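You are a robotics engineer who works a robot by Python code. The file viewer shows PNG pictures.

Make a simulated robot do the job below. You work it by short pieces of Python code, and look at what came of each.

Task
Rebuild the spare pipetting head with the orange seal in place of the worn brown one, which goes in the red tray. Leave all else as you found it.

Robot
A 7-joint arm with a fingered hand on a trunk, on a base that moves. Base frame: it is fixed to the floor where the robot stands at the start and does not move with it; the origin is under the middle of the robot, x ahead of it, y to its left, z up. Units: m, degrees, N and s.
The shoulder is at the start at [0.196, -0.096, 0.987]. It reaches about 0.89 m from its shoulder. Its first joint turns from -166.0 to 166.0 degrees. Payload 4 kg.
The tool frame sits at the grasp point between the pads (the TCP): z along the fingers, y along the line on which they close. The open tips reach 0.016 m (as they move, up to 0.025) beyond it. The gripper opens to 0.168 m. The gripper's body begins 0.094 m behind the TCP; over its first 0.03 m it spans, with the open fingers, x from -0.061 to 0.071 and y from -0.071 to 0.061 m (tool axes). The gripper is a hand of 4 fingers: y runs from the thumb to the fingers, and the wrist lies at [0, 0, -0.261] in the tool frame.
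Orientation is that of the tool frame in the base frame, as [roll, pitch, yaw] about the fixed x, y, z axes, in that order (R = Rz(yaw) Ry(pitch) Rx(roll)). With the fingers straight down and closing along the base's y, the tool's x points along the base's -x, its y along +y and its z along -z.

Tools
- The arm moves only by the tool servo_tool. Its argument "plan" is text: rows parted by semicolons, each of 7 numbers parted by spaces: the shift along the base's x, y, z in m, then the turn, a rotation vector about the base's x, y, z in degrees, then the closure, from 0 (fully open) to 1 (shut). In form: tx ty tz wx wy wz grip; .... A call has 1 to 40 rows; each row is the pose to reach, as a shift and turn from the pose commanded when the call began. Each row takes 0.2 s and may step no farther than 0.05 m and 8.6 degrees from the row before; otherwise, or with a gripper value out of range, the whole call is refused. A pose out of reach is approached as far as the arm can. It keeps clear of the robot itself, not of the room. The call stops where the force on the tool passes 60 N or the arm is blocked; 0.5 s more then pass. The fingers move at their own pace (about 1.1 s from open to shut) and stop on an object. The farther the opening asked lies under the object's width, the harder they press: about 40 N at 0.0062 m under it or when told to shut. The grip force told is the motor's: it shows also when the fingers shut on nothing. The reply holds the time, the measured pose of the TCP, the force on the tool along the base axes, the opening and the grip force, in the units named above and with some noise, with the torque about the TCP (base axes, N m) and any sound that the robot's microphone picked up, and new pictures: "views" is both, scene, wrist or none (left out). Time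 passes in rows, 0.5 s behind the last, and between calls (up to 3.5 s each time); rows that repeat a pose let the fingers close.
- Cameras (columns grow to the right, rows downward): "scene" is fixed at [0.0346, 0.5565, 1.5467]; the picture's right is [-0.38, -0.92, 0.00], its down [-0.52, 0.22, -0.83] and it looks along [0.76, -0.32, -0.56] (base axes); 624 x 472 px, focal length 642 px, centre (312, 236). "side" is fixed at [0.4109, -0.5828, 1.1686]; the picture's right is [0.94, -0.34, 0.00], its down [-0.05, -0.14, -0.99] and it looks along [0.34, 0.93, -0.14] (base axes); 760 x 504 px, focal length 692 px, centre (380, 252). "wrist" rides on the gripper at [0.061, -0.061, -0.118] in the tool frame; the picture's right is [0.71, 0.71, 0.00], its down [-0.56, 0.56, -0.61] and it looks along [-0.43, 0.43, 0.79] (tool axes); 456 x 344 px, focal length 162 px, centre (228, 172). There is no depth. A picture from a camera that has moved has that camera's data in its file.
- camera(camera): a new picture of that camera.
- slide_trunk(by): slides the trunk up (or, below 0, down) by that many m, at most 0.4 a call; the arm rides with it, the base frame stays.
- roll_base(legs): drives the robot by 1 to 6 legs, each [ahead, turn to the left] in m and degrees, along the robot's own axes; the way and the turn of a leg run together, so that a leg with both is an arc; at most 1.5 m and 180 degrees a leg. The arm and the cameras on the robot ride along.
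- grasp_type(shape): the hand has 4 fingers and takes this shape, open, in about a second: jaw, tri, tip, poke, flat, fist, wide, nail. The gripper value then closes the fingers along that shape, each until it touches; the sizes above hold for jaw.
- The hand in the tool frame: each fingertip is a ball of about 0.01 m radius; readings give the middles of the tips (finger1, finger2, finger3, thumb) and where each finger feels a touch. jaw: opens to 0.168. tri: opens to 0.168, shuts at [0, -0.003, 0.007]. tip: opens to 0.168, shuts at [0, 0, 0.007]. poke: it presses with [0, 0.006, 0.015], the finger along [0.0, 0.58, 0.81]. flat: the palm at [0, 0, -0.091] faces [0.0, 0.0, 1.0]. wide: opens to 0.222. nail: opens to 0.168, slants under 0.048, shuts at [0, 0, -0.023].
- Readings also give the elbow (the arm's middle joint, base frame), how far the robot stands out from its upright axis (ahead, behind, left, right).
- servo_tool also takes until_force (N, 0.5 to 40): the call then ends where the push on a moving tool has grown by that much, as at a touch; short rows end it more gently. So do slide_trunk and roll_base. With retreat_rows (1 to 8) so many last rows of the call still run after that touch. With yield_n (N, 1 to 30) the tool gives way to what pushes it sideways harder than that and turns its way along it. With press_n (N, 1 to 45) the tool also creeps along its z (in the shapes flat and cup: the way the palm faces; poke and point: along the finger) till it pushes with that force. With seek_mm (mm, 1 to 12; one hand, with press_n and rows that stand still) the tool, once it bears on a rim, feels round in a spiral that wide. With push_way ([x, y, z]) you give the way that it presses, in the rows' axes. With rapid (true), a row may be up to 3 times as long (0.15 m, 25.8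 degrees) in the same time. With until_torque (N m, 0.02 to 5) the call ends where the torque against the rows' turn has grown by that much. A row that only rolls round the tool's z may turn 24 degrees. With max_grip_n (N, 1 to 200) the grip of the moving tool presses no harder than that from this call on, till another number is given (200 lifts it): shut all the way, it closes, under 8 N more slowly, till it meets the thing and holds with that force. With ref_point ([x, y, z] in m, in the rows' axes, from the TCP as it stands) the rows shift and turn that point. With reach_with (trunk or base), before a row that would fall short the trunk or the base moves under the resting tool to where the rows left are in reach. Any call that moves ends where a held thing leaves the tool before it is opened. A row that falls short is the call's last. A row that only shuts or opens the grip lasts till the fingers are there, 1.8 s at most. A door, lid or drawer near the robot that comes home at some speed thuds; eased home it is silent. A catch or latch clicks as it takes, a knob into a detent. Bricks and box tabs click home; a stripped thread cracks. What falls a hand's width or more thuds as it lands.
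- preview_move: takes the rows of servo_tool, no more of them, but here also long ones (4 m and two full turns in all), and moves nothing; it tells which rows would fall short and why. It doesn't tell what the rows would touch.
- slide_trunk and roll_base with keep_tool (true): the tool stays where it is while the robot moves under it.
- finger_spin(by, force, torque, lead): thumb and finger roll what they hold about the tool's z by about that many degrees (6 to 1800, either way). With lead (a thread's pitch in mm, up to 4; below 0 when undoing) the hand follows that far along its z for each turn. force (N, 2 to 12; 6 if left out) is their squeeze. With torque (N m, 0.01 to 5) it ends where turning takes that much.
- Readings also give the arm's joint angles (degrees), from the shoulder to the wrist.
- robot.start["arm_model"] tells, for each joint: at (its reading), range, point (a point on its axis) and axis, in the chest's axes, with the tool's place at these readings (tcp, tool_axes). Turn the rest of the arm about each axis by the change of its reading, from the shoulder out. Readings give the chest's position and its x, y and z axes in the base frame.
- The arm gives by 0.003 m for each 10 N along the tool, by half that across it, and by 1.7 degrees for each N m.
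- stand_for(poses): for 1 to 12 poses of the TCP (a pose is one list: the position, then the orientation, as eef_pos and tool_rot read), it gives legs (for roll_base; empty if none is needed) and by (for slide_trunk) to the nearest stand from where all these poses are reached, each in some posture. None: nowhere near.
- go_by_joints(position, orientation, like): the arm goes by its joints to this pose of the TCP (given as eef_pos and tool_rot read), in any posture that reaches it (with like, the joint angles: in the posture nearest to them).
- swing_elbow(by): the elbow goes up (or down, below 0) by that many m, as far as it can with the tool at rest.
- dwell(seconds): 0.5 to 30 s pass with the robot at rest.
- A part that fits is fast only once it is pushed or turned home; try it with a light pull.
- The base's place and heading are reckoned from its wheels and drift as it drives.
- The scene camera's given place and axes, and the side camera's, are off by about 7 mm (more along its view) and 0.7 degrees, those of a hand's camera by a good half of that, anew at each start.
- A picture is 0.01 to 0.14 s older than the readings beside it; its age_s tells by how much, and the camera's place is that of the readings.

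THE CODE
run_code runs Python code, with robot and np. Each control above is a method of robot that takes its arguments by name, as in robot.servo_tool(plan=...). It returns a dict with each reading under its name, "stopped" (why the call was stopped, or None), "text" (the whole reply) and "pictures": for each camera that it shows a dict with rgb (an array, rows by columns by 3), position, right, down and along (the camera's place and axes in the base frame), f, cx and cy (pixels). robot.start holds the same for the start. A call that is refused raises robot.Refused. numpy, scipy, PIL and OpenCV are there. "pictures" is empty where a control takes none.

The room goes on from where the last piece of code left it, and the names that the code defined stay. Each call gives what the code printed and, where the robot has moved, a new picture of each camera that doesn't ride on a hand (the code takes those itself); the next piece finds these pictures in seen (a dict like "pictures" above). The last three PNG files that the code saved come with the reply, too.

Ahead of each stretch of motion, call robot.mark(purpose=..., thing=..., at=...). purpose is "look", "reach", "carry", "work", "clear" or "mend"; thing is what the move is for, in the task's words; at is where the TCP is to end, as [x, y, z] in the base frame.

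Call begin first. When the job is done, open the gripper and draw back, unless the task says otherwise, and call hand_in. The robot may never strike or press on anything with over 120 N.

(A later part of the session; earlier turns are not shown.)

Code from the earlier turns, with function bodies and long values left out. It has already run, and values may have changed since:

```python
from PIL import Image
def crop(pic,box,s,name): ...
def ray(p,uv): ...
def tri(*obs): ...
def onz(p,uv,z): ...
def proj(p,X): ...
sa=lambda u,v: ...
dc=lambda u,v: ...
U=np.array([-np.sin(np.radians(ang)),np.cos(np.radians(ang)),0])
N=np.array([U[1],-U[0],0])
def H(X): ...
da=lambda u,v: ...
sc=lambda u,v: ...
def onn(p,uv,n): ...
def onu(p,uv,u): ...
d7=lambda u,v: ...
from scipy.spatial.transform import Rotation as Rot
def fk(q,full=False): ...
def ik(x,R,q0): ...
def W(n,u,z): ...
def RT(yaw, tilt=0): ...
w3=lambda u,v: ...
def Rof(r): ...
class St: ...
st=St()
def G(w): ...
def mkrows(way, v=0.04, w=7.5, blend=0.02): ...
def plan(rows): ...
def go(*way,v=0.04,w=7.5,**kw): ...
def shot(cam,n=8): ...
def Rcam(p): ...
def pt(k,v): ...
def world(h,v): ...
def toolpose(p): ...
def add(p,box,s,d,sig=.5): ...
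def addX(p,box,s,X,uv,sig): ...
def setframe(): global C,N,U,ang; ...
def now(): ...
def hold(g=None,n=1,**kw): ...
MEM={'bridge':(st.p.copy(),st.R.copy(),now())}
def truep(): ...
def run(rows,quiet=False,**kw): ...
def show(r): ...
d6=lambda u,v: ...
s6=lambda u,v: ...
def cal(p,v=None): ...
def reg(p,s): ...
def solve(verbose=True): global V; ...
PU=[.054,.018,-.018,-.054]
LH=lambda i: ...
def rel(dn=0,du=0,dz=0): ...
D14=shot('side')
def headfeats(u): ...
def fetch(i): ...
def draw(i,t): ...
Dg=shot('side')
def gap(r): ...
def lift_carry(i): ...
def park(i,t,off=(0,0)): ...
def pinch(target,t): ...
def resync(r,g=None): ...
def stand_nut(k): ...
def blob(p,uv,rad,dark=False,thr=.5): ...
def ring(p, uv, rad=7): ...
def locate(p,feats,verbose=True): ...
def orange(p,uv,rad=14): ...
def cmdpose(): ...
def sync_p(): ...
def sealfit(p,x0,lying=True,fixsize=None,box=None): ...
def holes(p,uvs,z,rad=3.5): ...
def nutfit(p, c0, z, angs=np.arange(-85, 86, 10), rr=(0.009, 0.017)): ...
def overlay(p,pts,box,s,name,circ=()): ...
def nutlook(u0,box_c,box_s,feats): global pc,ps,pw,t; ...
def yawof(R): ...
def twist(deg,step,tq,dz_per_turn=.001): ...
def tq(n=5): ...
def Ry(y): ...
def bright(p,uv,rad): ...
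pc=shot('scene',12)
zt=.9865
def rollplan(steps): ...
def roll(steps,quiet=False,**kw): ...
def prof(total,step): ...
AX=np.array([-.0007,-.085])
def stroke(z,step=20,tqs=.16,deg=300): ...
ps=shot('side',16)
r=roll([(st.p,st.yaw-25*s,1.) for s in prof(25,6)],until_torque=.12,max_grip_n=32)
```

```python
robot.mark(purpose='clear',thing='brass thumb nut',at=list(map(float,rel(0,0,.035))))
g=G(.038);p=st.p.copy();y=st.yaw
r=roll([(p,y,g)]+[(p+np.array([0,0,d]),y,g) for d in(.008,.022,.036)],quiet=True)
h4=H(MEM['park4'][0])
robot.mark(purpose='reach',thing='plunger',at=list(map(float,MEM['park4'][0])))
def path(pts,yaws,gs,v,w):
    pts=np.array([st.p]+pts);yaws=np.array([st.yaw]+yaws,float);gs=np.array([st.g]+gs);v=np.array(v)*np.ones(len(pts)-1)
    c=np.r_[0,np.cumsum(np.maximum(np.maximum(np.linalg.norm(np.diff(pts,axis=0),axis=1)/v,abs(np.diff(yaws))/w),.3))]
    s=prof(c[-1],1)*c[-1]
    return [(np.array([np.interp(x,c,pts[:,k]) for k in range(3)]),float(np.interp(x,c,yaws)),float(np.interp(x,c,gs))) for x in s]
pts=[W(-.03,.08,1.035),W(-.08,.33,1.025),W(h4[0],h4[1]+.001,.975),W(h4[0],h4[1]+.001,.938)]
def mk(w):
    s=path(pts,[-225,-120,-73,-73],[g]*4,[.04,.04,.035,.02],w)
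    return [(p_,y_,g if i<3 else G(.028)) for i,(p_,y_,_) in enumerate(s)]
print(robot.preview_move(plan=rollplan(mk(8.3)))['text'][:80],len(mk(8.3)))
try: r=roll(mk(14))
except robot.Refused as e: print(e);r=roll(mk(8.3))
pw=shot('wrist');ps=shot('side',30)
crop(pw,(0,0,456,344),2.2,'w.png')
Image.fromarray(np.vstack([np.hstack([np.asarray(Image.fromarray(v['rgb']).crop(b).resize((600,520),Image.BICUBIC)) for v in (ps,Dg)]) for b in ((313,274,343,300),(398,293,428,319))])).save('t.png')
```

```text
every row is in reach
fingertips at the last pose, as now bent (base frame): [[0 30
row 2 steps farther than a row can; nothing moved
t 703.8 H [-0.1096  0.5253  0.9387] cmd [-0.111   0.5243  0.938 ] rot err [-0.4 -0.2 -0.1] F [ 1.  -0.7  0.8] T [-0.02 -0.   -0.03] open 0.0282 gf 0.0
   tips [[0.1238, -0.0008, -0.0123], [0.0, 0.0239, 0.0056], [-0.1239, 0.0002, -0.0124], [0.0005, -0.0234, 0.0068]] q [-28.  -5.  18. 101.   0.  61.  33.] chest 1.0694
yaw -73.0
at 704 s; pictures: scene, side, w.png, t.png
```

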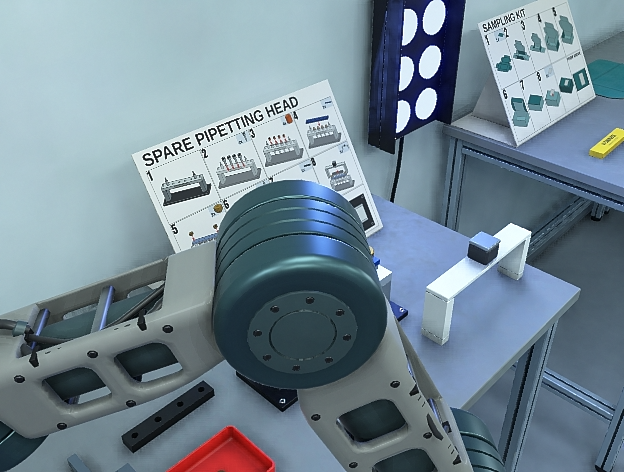

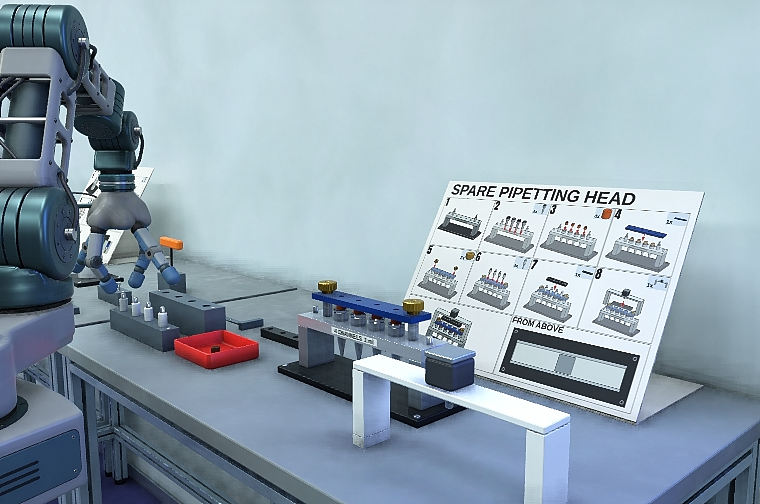

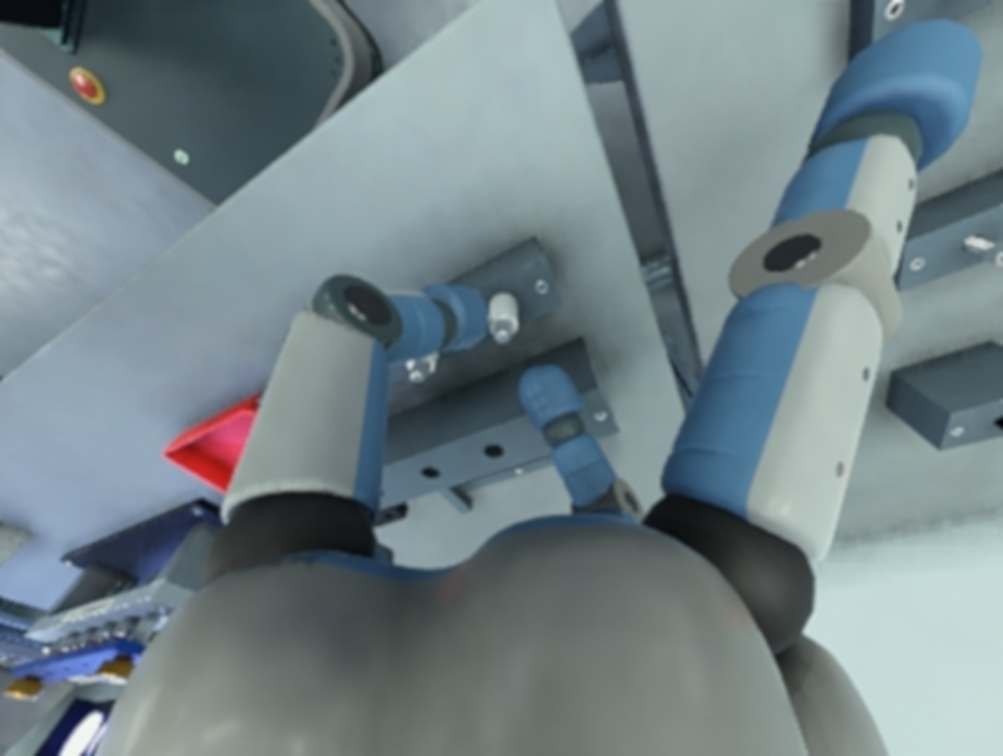

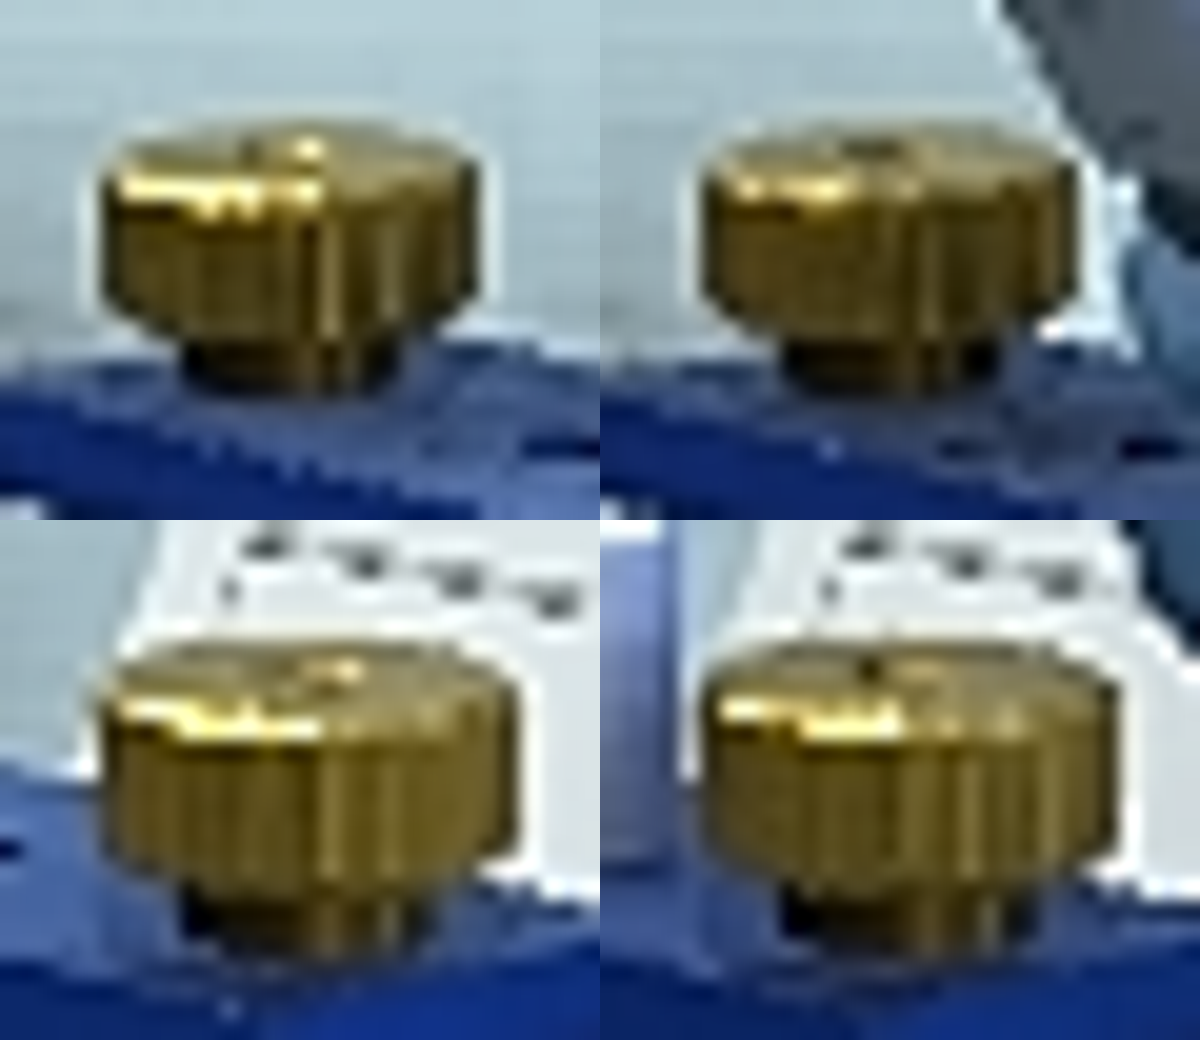

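```python
def topedge(v,x0,x1,y0,y1):
    b=v['rgb'][y0:y1,x0:x1,2].astype(float).mean(1);return b.round()
for nm in('ps','D12','D13','D14','Dg'):
    v=globals()[nm];print(nm,'L',topedge(v,322,333,276,284),'R',topedge(v,408,419,296,303))
x=H(toolpose(pw)[0]);c=cal(pw)
overlay(pw,[W(x[0],x[1],z) for z in(.8829,.905,.916)],(208,122,252,166),20,'w.png',[(x[0],x[1],.905,.006),(x[0],x[1],.8829,.006),(x[0],x[1],.916,.004)])
print(LH(3),LH(4) if True else 0)
```

```text
ps L [209. 209. 206. 206. 138. 111.  77. 138.] R [231. 231. 226.  93. 101.  81.  92.]
D12 L [206. 206. 204. 206. 136.  95.  84. 116.] R [224. 225. 214.  86.  89.  79. 101.]
D13 L [209. 208. 206. 207. 135. 106.  77. 138.] R [235. 236. 225.  91.  93.  82. 107.]
D14 L [210. 210. 206. 208. 137. 101.  80. 139.] R [230. 231. 220.  93.  94.  83. 108.]
Dg L [202. 201. 199. 200. 137.  89.  96.  99.] R [227. 228. 219.  80.  84.  75.  99.]
[-0.1103  0.4755  0.8829] [-0.1103  0.5255  0.8829]
at 704 s; pictures: w.png
```

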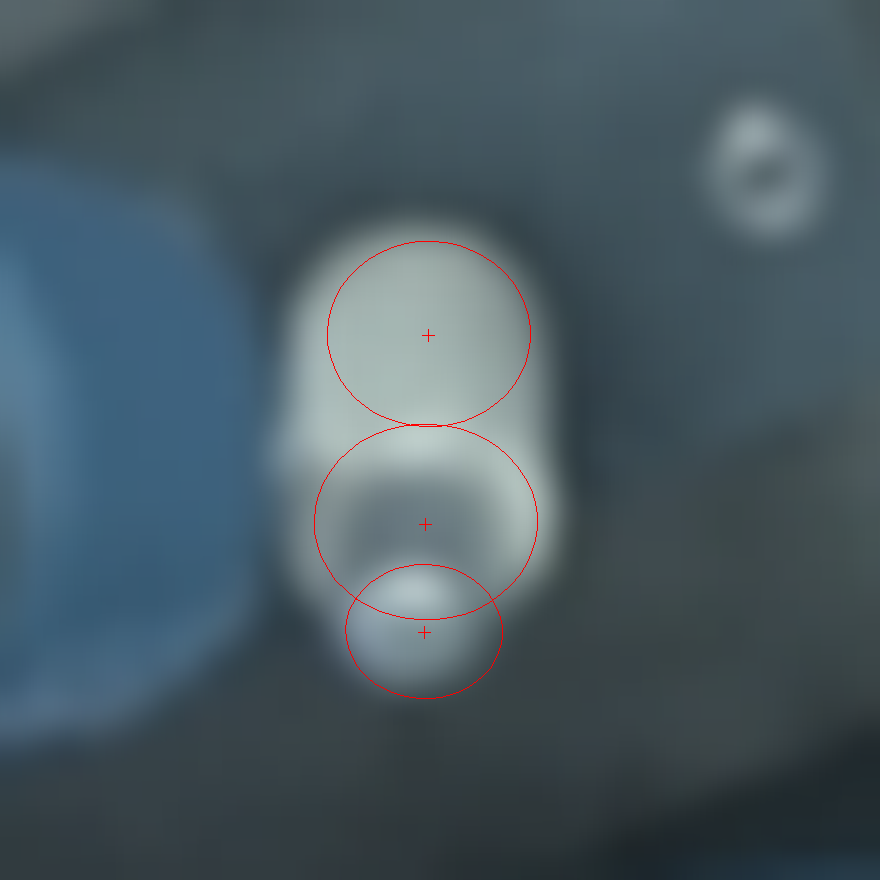

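```python
def pick_plunger(e):
    p=rel(e[0],e[1],0);a=p.copy();a[2]=.922;p[2]=.9028
    r=go((a,None,None,.012),(p,None,None,.01),quiet=True)
    r=run([(p,st.R,1.),(p,st.R,1.)],max_grip_n=15)
    assert .022<gap(r)<.031 and not r['stopped']
    return r
r=pick_plunger((-.0003,-.0005))
pw=shot('wrist');crop(pw,(190,120,270,200),11,'w.png')
```

```text
t 706.8 H [-0.1105  0.5252  0.9033] cmd [-0.1113  0.5238  0.9028] rot err [-0.4 -0.2 -0.1] F [ 0.2 -0.4  0.8] T [-0.01  0.03  0.02] open 0.0115 gf 15.6
   tips [[0.1106, 0.0013, -0.0006], [0.001, 0.0138, 0.0063], [-0.1107, 0.0002, -0.0009], [-0.0003, -0.0125, 0.0059]] q [-28.  -6.  21. 104.   0.  55.  34.] chest 1.0694
   > mean force: [-0.23, -0.25, 0.23]
   > touch: [-, [0.0, 0.0065, 0.0056], -, [-0.0008, -0.0068, 0.006]]
at 707 s; pictures: scene, side, w.png
```

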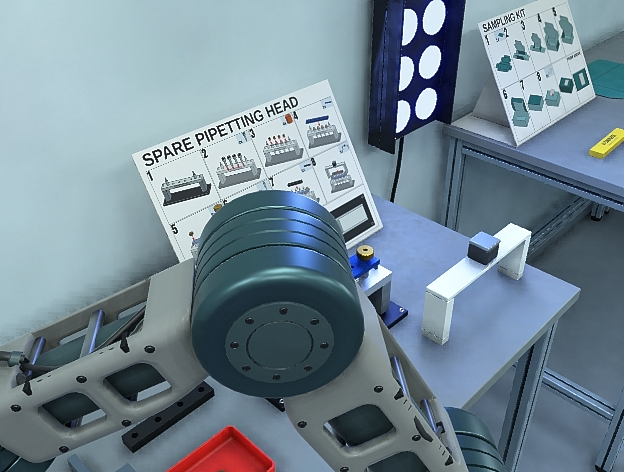

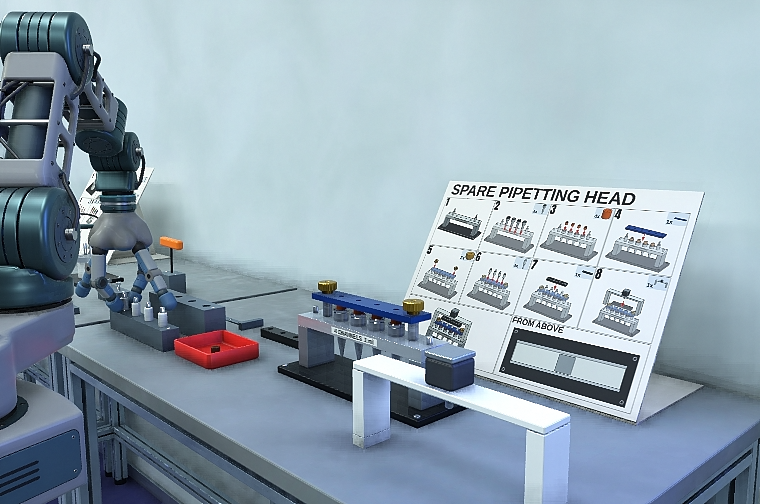

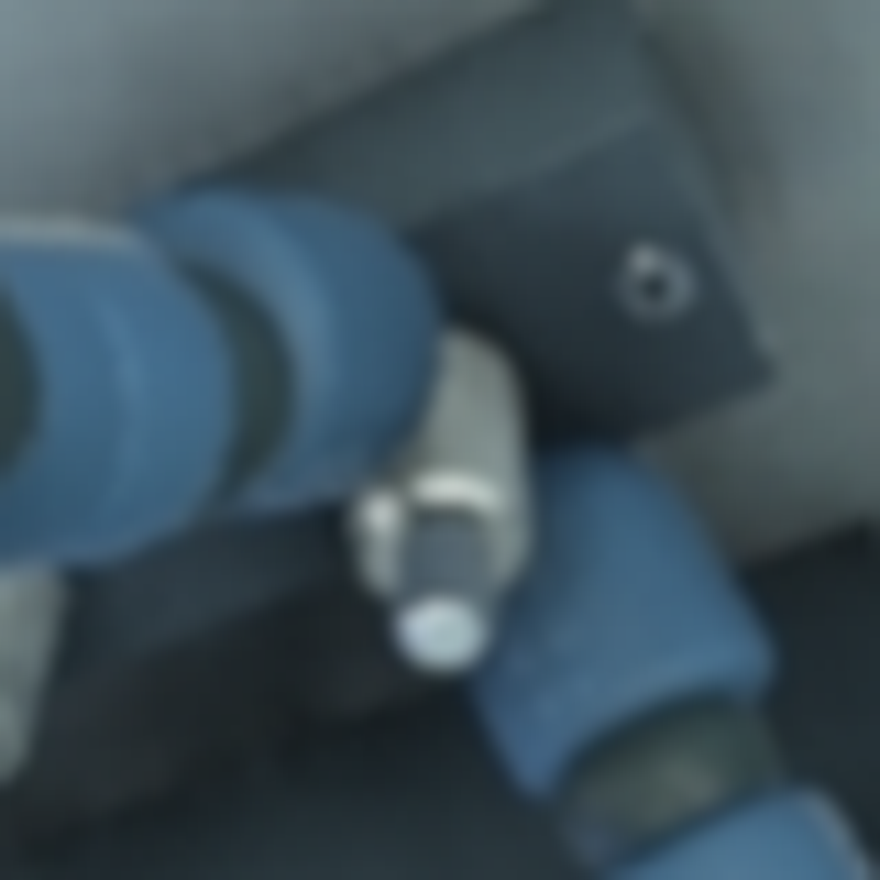

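```python
def carry_plunger(i,off=(-.0012,-.001)):
    h=H(st.p);n_,u_=off[0],PU[i]+off[1]
    robot.mark(purpose='carry',thing='plunger',at=list(map(float,W(0,PU[i],.987))))
    rows=mkrows([(W(h[0],h[1],.938),None,None,.012),(W(h[0],h[1]-.005,.975),None,None,.025),(W(-.08,.30,1.045),None,None),(W(-.01,u_+.03,1.062),None,None),(W(n_,u_,1.048),None,None,.02),(W(n_,u_,1.0225),None,None,.013)],v=.042)
    tx=robot.preview_move(plan=plan(rows))['text'];assert tx.startswith('every'),tx
    return run(rows)
r=carry_plunger(3)
def pl_look(i):
    global pw,ps,pc
    pw=shot('wrist');ps=shot('side',12);pc=shot('scene',12);u0=PU[i]
    P_=[W(0,u0,z) for z in(.9673,.973,1.002,1.024,1.035)]
    for p,nm,sc in((ps,'s.png',13),(pc,'c.png',13)):
        o=proj(cal(p),W(0,u0,1.0)).round().astype(int);overlay(p,P_,(o[0]-30,o[1]-38,o[0]+30,o[1]+38),sc,nm)
    crop(pw,(190,110,270,200),11,'w.png')
pl_look(3)
```

```text
t 711.8 H [-0.001  -0.0541  1.0233] cmd [-0.0012 -0.055   1.0225] rot err [-0.  0. -0.] F [-0.2 -0.4  0.5] T [-0.02 -0.01  0.  ] open 0.0116 gf 15.3
   tips [[0.1017, -0.0004, 0.0037], [0.001, 0.0138, 0.0063], [-0.1069, 0.0008, 0.0012], [-0.0003, -0.0125, 0.0059]] q [ 33.   5.   3. 103.   0.  74. -38.] chest 1.0694
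   > touch: [-, [0.0, 0.0067, 0.0061], -, [0.0009, -0.006, 0.0063]]
at 712 s; pictures: scene, side, s.png, c.png, w.png
```

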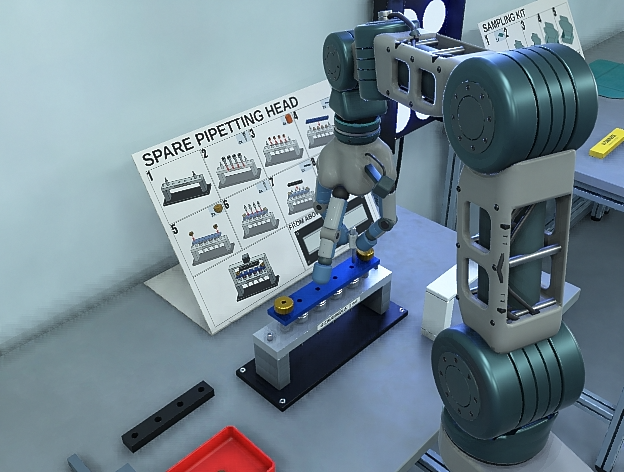

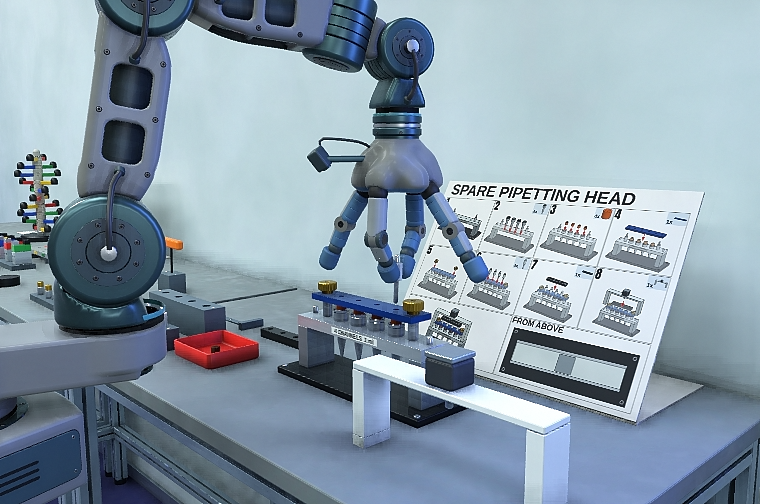

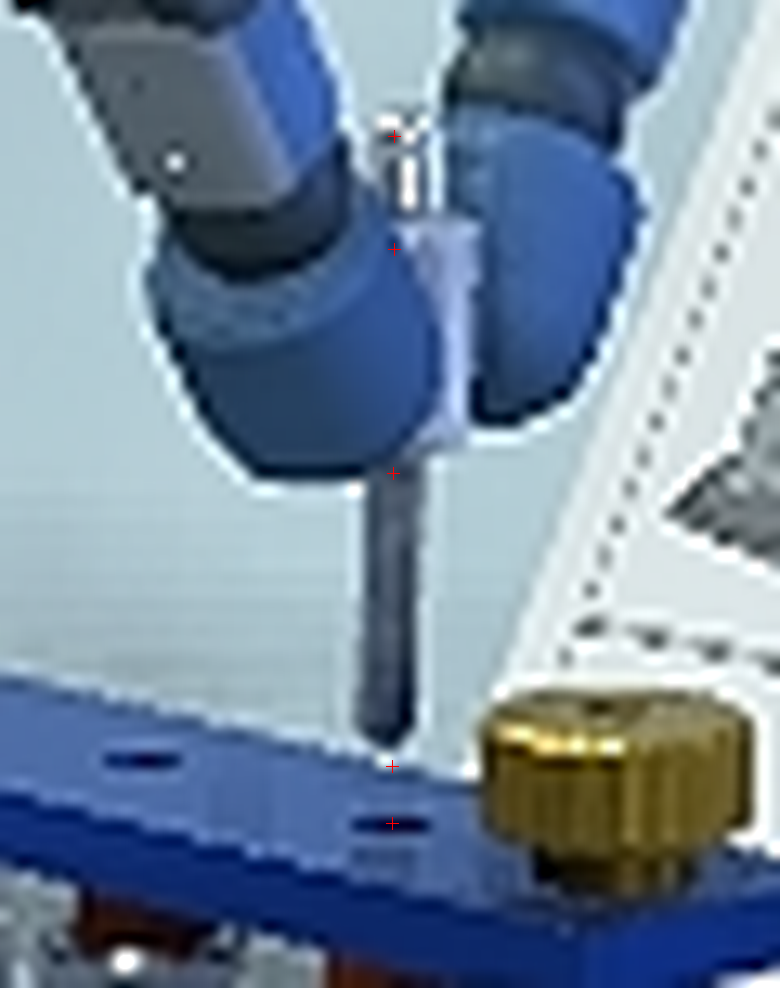

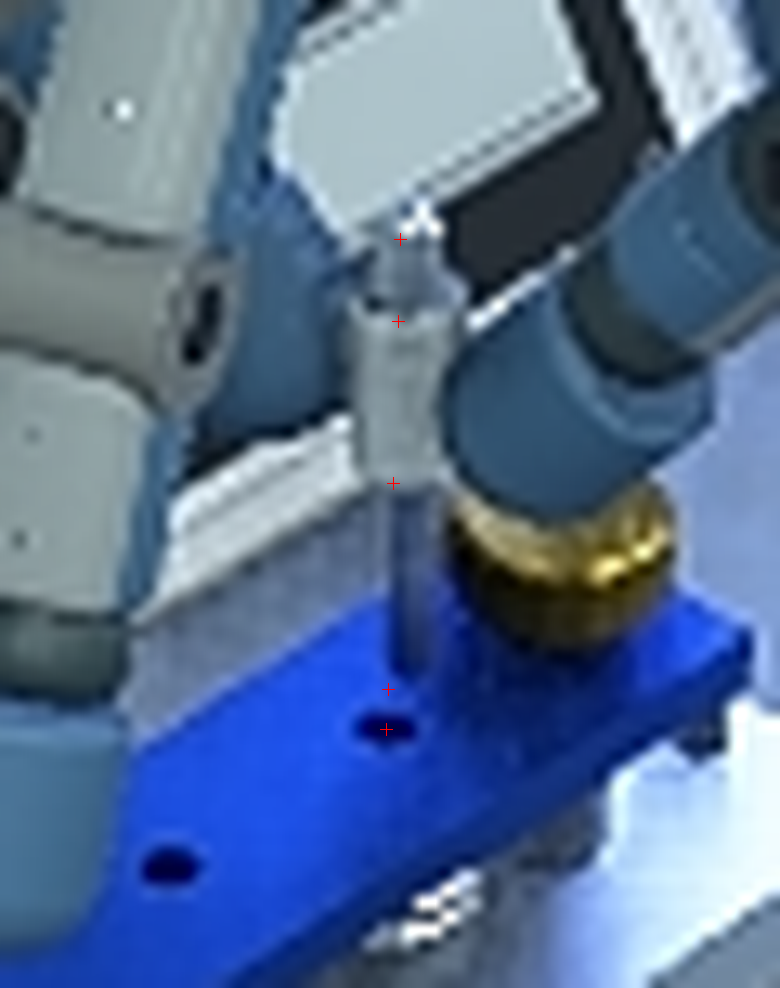

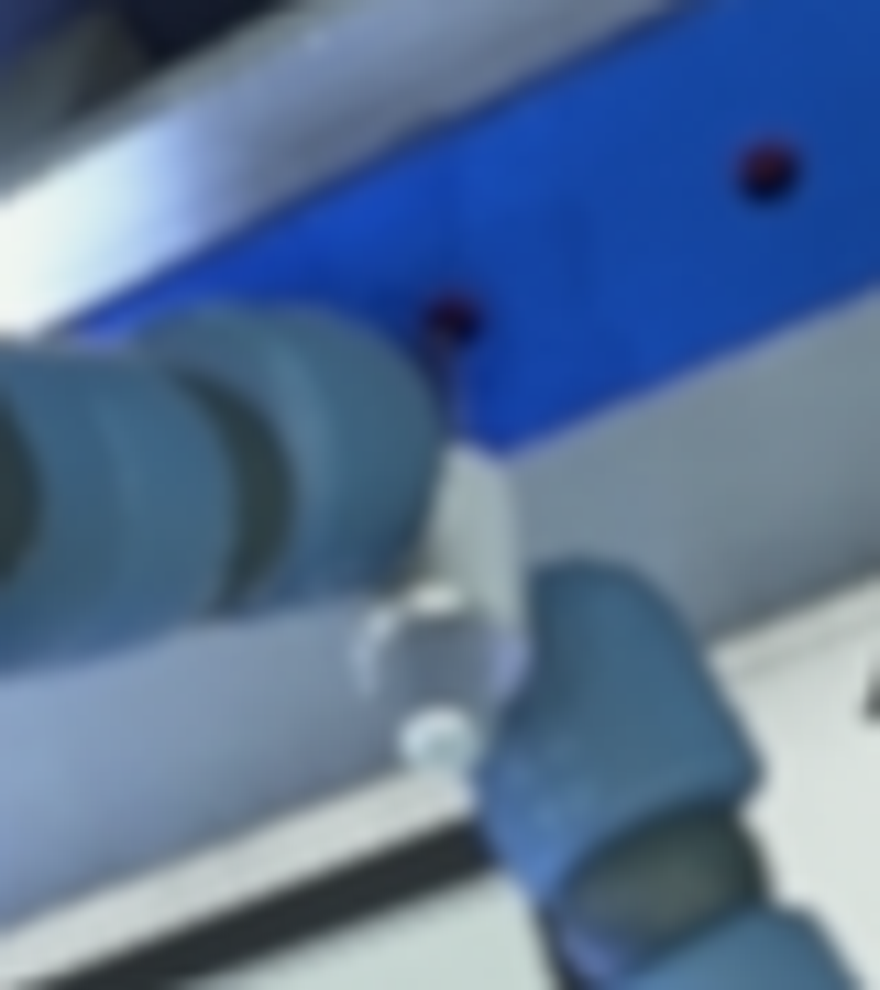

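```python
def lean(R,dn,du):  # degrees by which the tip swings toward +n, +u
    return Rot.from_rotvec(-U*np.radians(dn)+N*np.radians(du)).as_matrix()@R
def insert(dn,du,tn,tu):
    R=lean(st.R,tn,tu);a=rel(dn,du,-.003);b=a.copy();b[2]=1.008;c=a.copy();c[2]=.985
    return go((a,R,None,.003),(b,None,None,.003),(c,None,None,.004),until_force=3.5,w=2)
r=insert(-.0001,.0013,2.6,0)
pl_look(3)
```

```text
t 715.0 H [ 0.0006 -0.0531  0.9853] cmd [-0.0013 -0.0537  0.9853] rot err [-0.   0.1 -0. ] F [-0.3 -0.4  1.2] T [ 0.    0.03 -0.01] open 0.0114 gf 15.0
   tips [[0.1017, -0.0004, 0.0037], [0.0001, 0.0133, 0.0057], [-0.1069, 0.0008, 0.0012], [-0.0003, -0.0125, 0.0059]] q [ 33.   6.   2. 112.  -2.  64. -37.] chest 1.0694
   > touch: [-, [0.0002, 0.0072, 0.0056], -, [-0.0007, -0.007, 0.0076]]
   > stopped in row 12: the force on the tool changed by as much as was asked; the commanded pose now lies on the row's line, as far along as the tool got
at 715 s; pictures: scene, side, s.png, c.png, w.png
```

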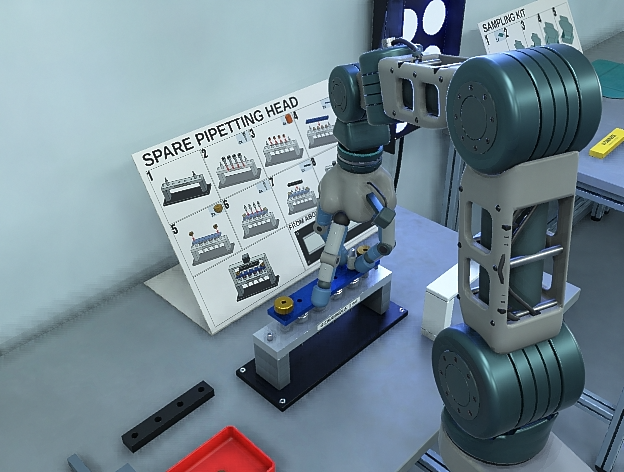

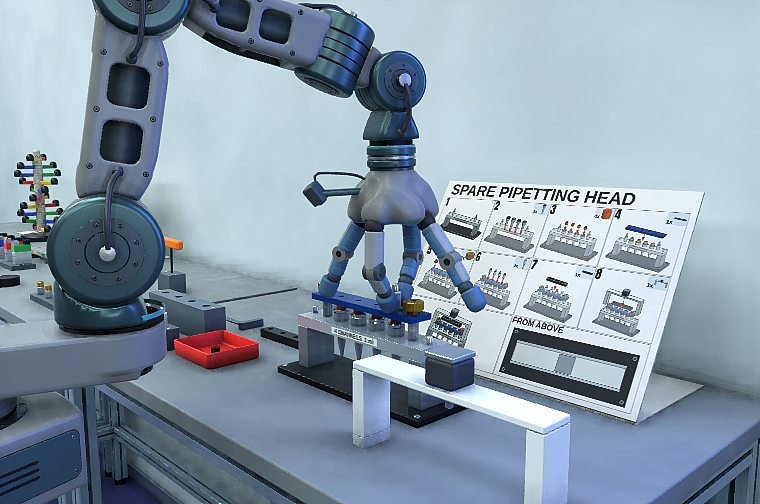

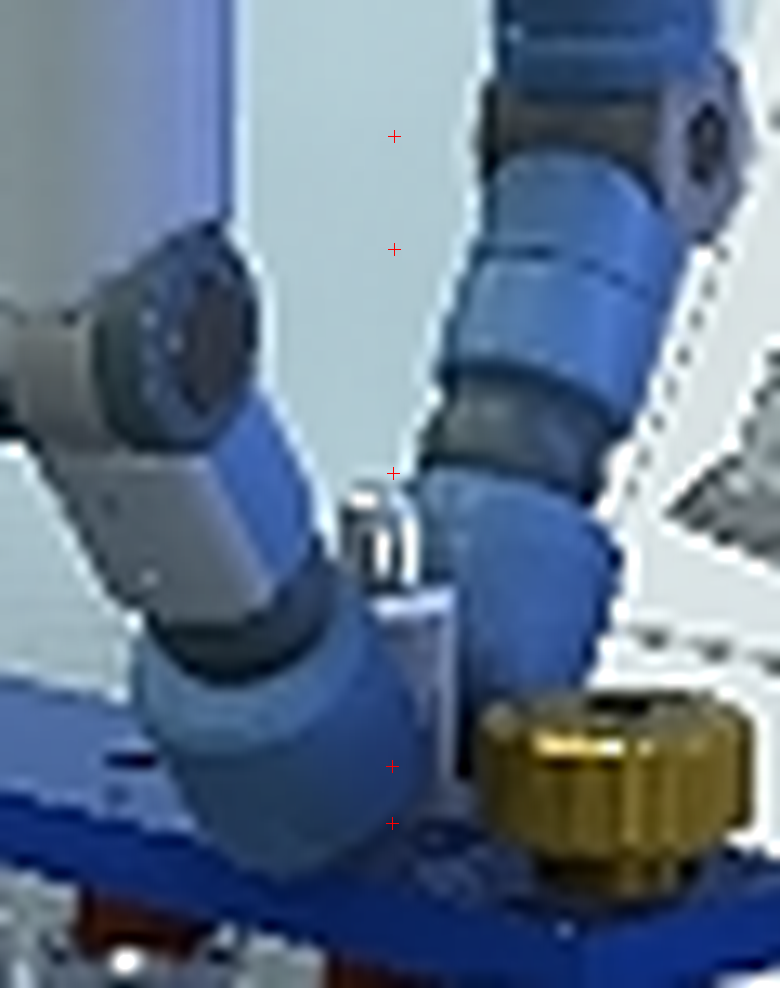

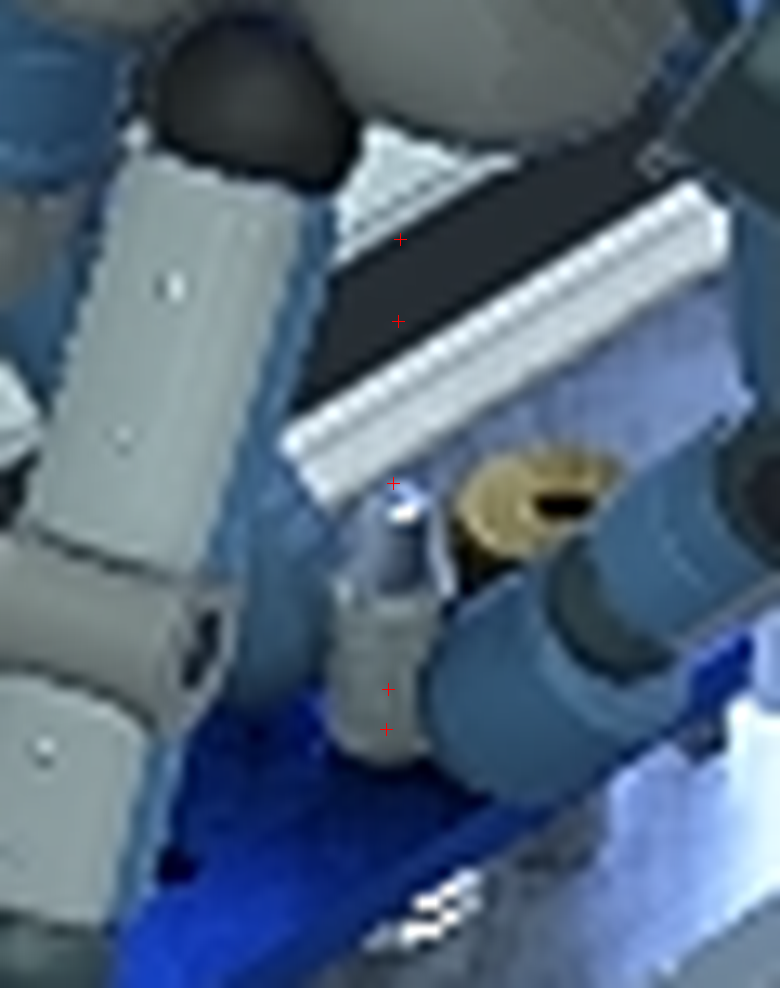

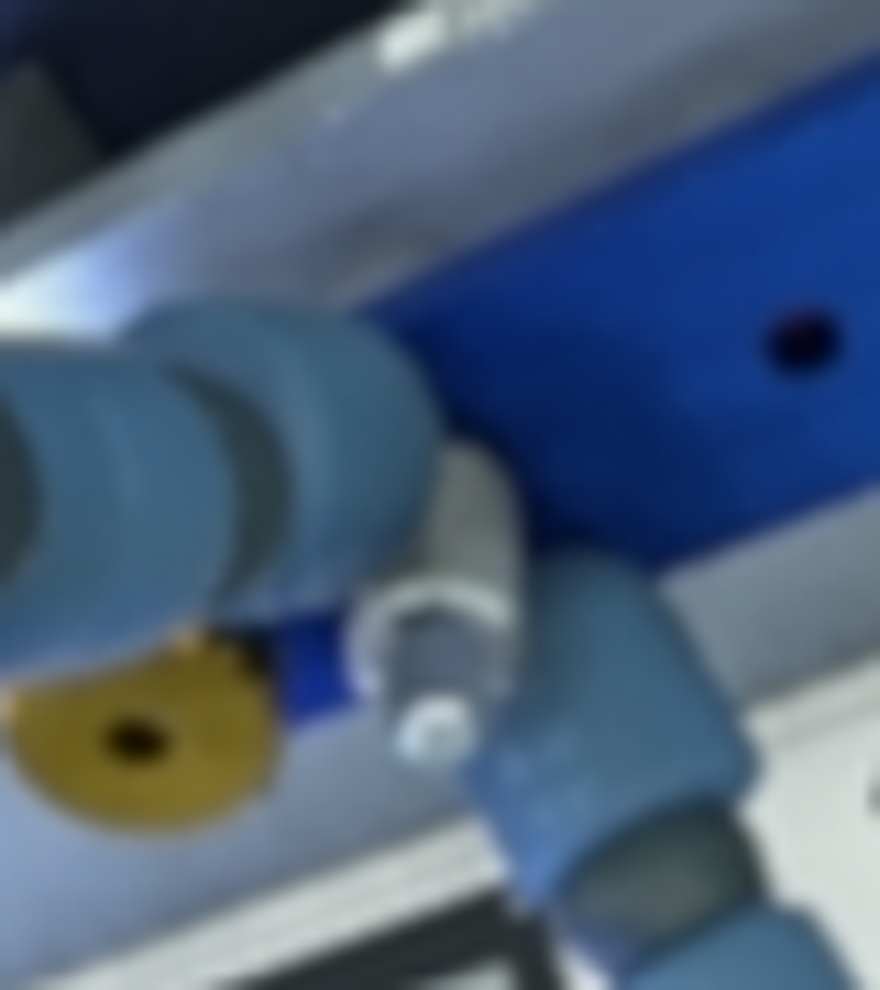

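```python
def to_rack(j,off=(-.001,-.0017)):
    h=H(st.p);L=LH(j)
    robot.mark(purpose='clear',thing='plunger',at=list(map(float,W(h[0],h[1],1.035))))
    hold(G(.028),1,quiet=True)
    go((W(h[0],h[1],1.028),None,None),v=.02,quiet=True)
    robot.mark(purpose='reach',thing='plunger',at=list(map(float,W(L[0],L[1],.903))))
    n_,u_=L[0]+off[0],L[1]+off[1]
    rows=mkrows([(W(-.02,h[1]+.07,1.04),RT(-73),None),(W(-.09,u_-.08,1.01),None,None),(W(n_,u_,.968),None,None,.035),(W(n_,u_,.938),None,None,.018)],v=.044)
    tx=robot.preview_move(plan=plan(rows))['text'];assert tx.startswith('every'),tx
    r=run(rows)
    global pw,ps
    pw=shot('wrist');ps=shot('side',12);x=H(toolpose(pw)[0])
    overlay(pw,[W(x[0],x[1],z) for z in(.8829,.905,.916)],(208,122,252,166),20,'w.png',[(x[0],x[1],.905,.0072),(x[0],x[1],.8829,.0072),(x[0],x[1],.916,.0035)])
    crop(ps,(305,255,445,345),7.5,'s.png')
    return r
r=to_rack(3)
```

```text
t 721.2 H [-0.1109  0.4745  0.9383] cmd [-0.1113  0.4738  0.938 ] rot err [-0.4 -0.1 -0.2] F [ 0.1 -0.4  0.4] T [ 0.02 -0.02  0.  ] open 0.0285 gf 0.1
   tips [[0.1242, 0.0004, -0.0118], [-0.0002, 0.0238, 0.006], [-0.1237, 0.0007, -0.0113], [0.0004, -0.0246, 0.0072]] q [-25.  -5.  10. 111.   0.  58.  30.] chest 1.0694
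at 721 s; pictures: scene, side, w.png, s.png
```

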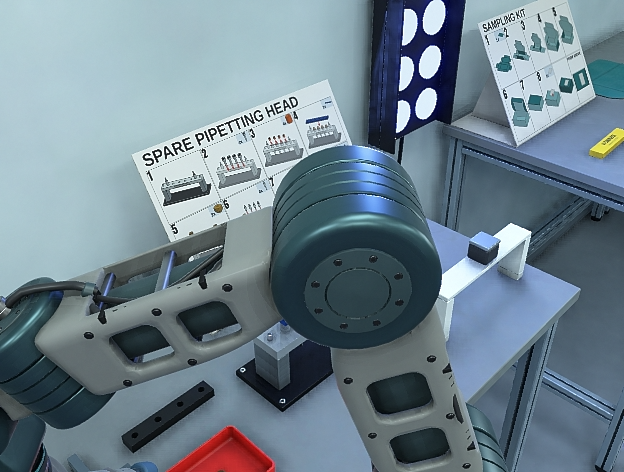

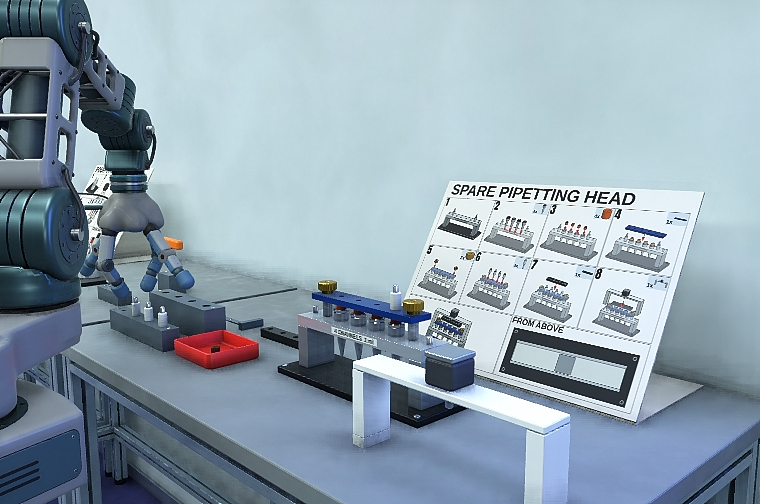

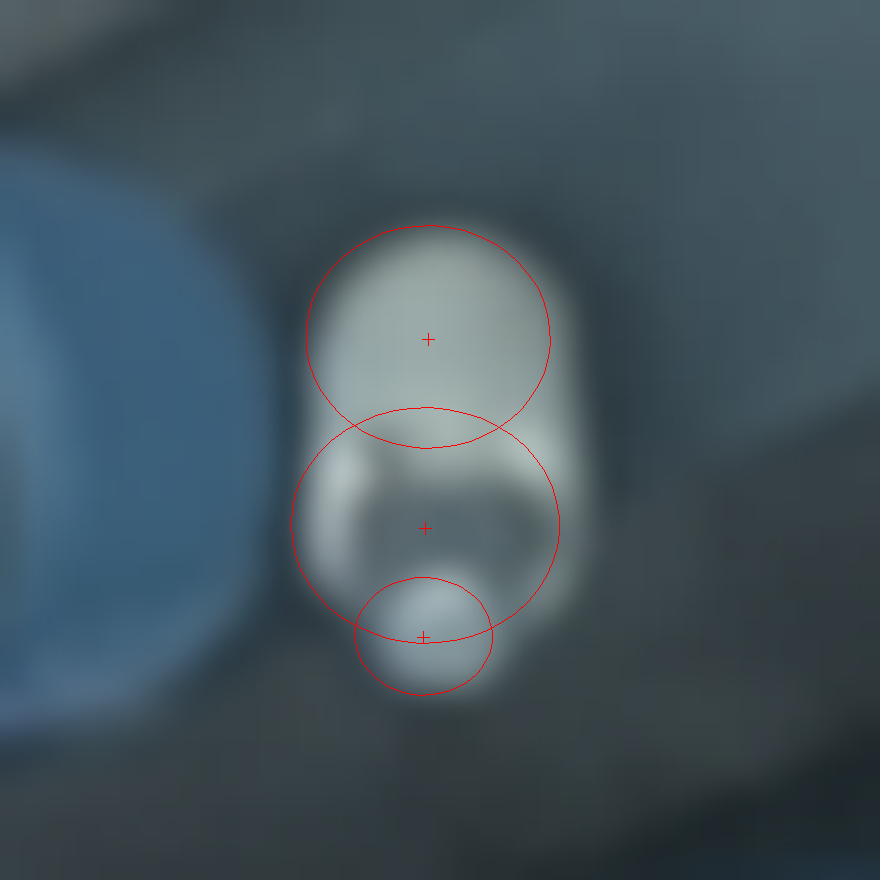

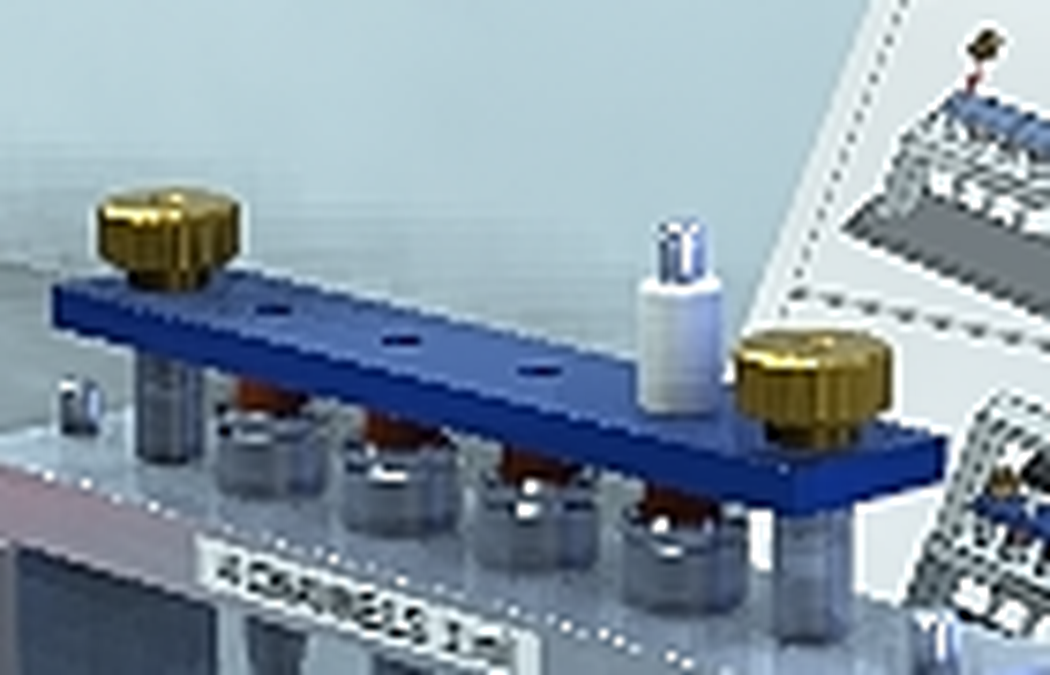

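```python
r=pick_plunger((.0005,.0008))
r=carry_plunger(2,(-.0008,-.0006))
pl_look(2)
```

```text
t 724.3 H [-0.1105  0.4761  0.9041] cmd [-0.1108  0.4746  0.9028] rot err [-0.3 -0.2 -0.2] F [-1.2 -0.   0.1] T [0.01 0.02 0.  ] open 0.01 gf 14.7
   tips [[0.1082, 0.0005, -0.0012], [0.0002, 0.0136, 0.0062], [-0.1075, 0.0, -0.0003], [-0.0003, -0.0118, 0.0052]] q [-25.  -5.  14. 114.   0.  52.  30.] chest 1.0694
   > mean force: [-0.29, -0.35, -0.03]
   > touch: [-, [0.0008, 0.0082, 0.0069], -, [0.0003, -0.006, 0.0059]]
t 729.0 H [ 0.0008 -0.0176  1.0243] cmd [-0.0008 -0.0186  1.0225] rot err [-0.2 -0.3 -0.2] F [ 0.1  0.8 -0.6] T [ 0.03  0.01 -0.01] open 0.0093 gf 15.0
   tips [[0.0969, -0.0003, 0.0044], [0.0002, 0.0136, 0.0062], [-0.0963, 0.0005, 0.0047], [-0.0003, -0.0118, 0.0052]] q [ 29.   4.   0. 106.   1.  74. -34.] chest 1.0694
   > touch: [-, [0.0002, 0.0076, 0.006], -, [-0.0006, -0.006, 0.0072]]
at 729 s; pictures: scene, side, s.png, c.png, w.png
```

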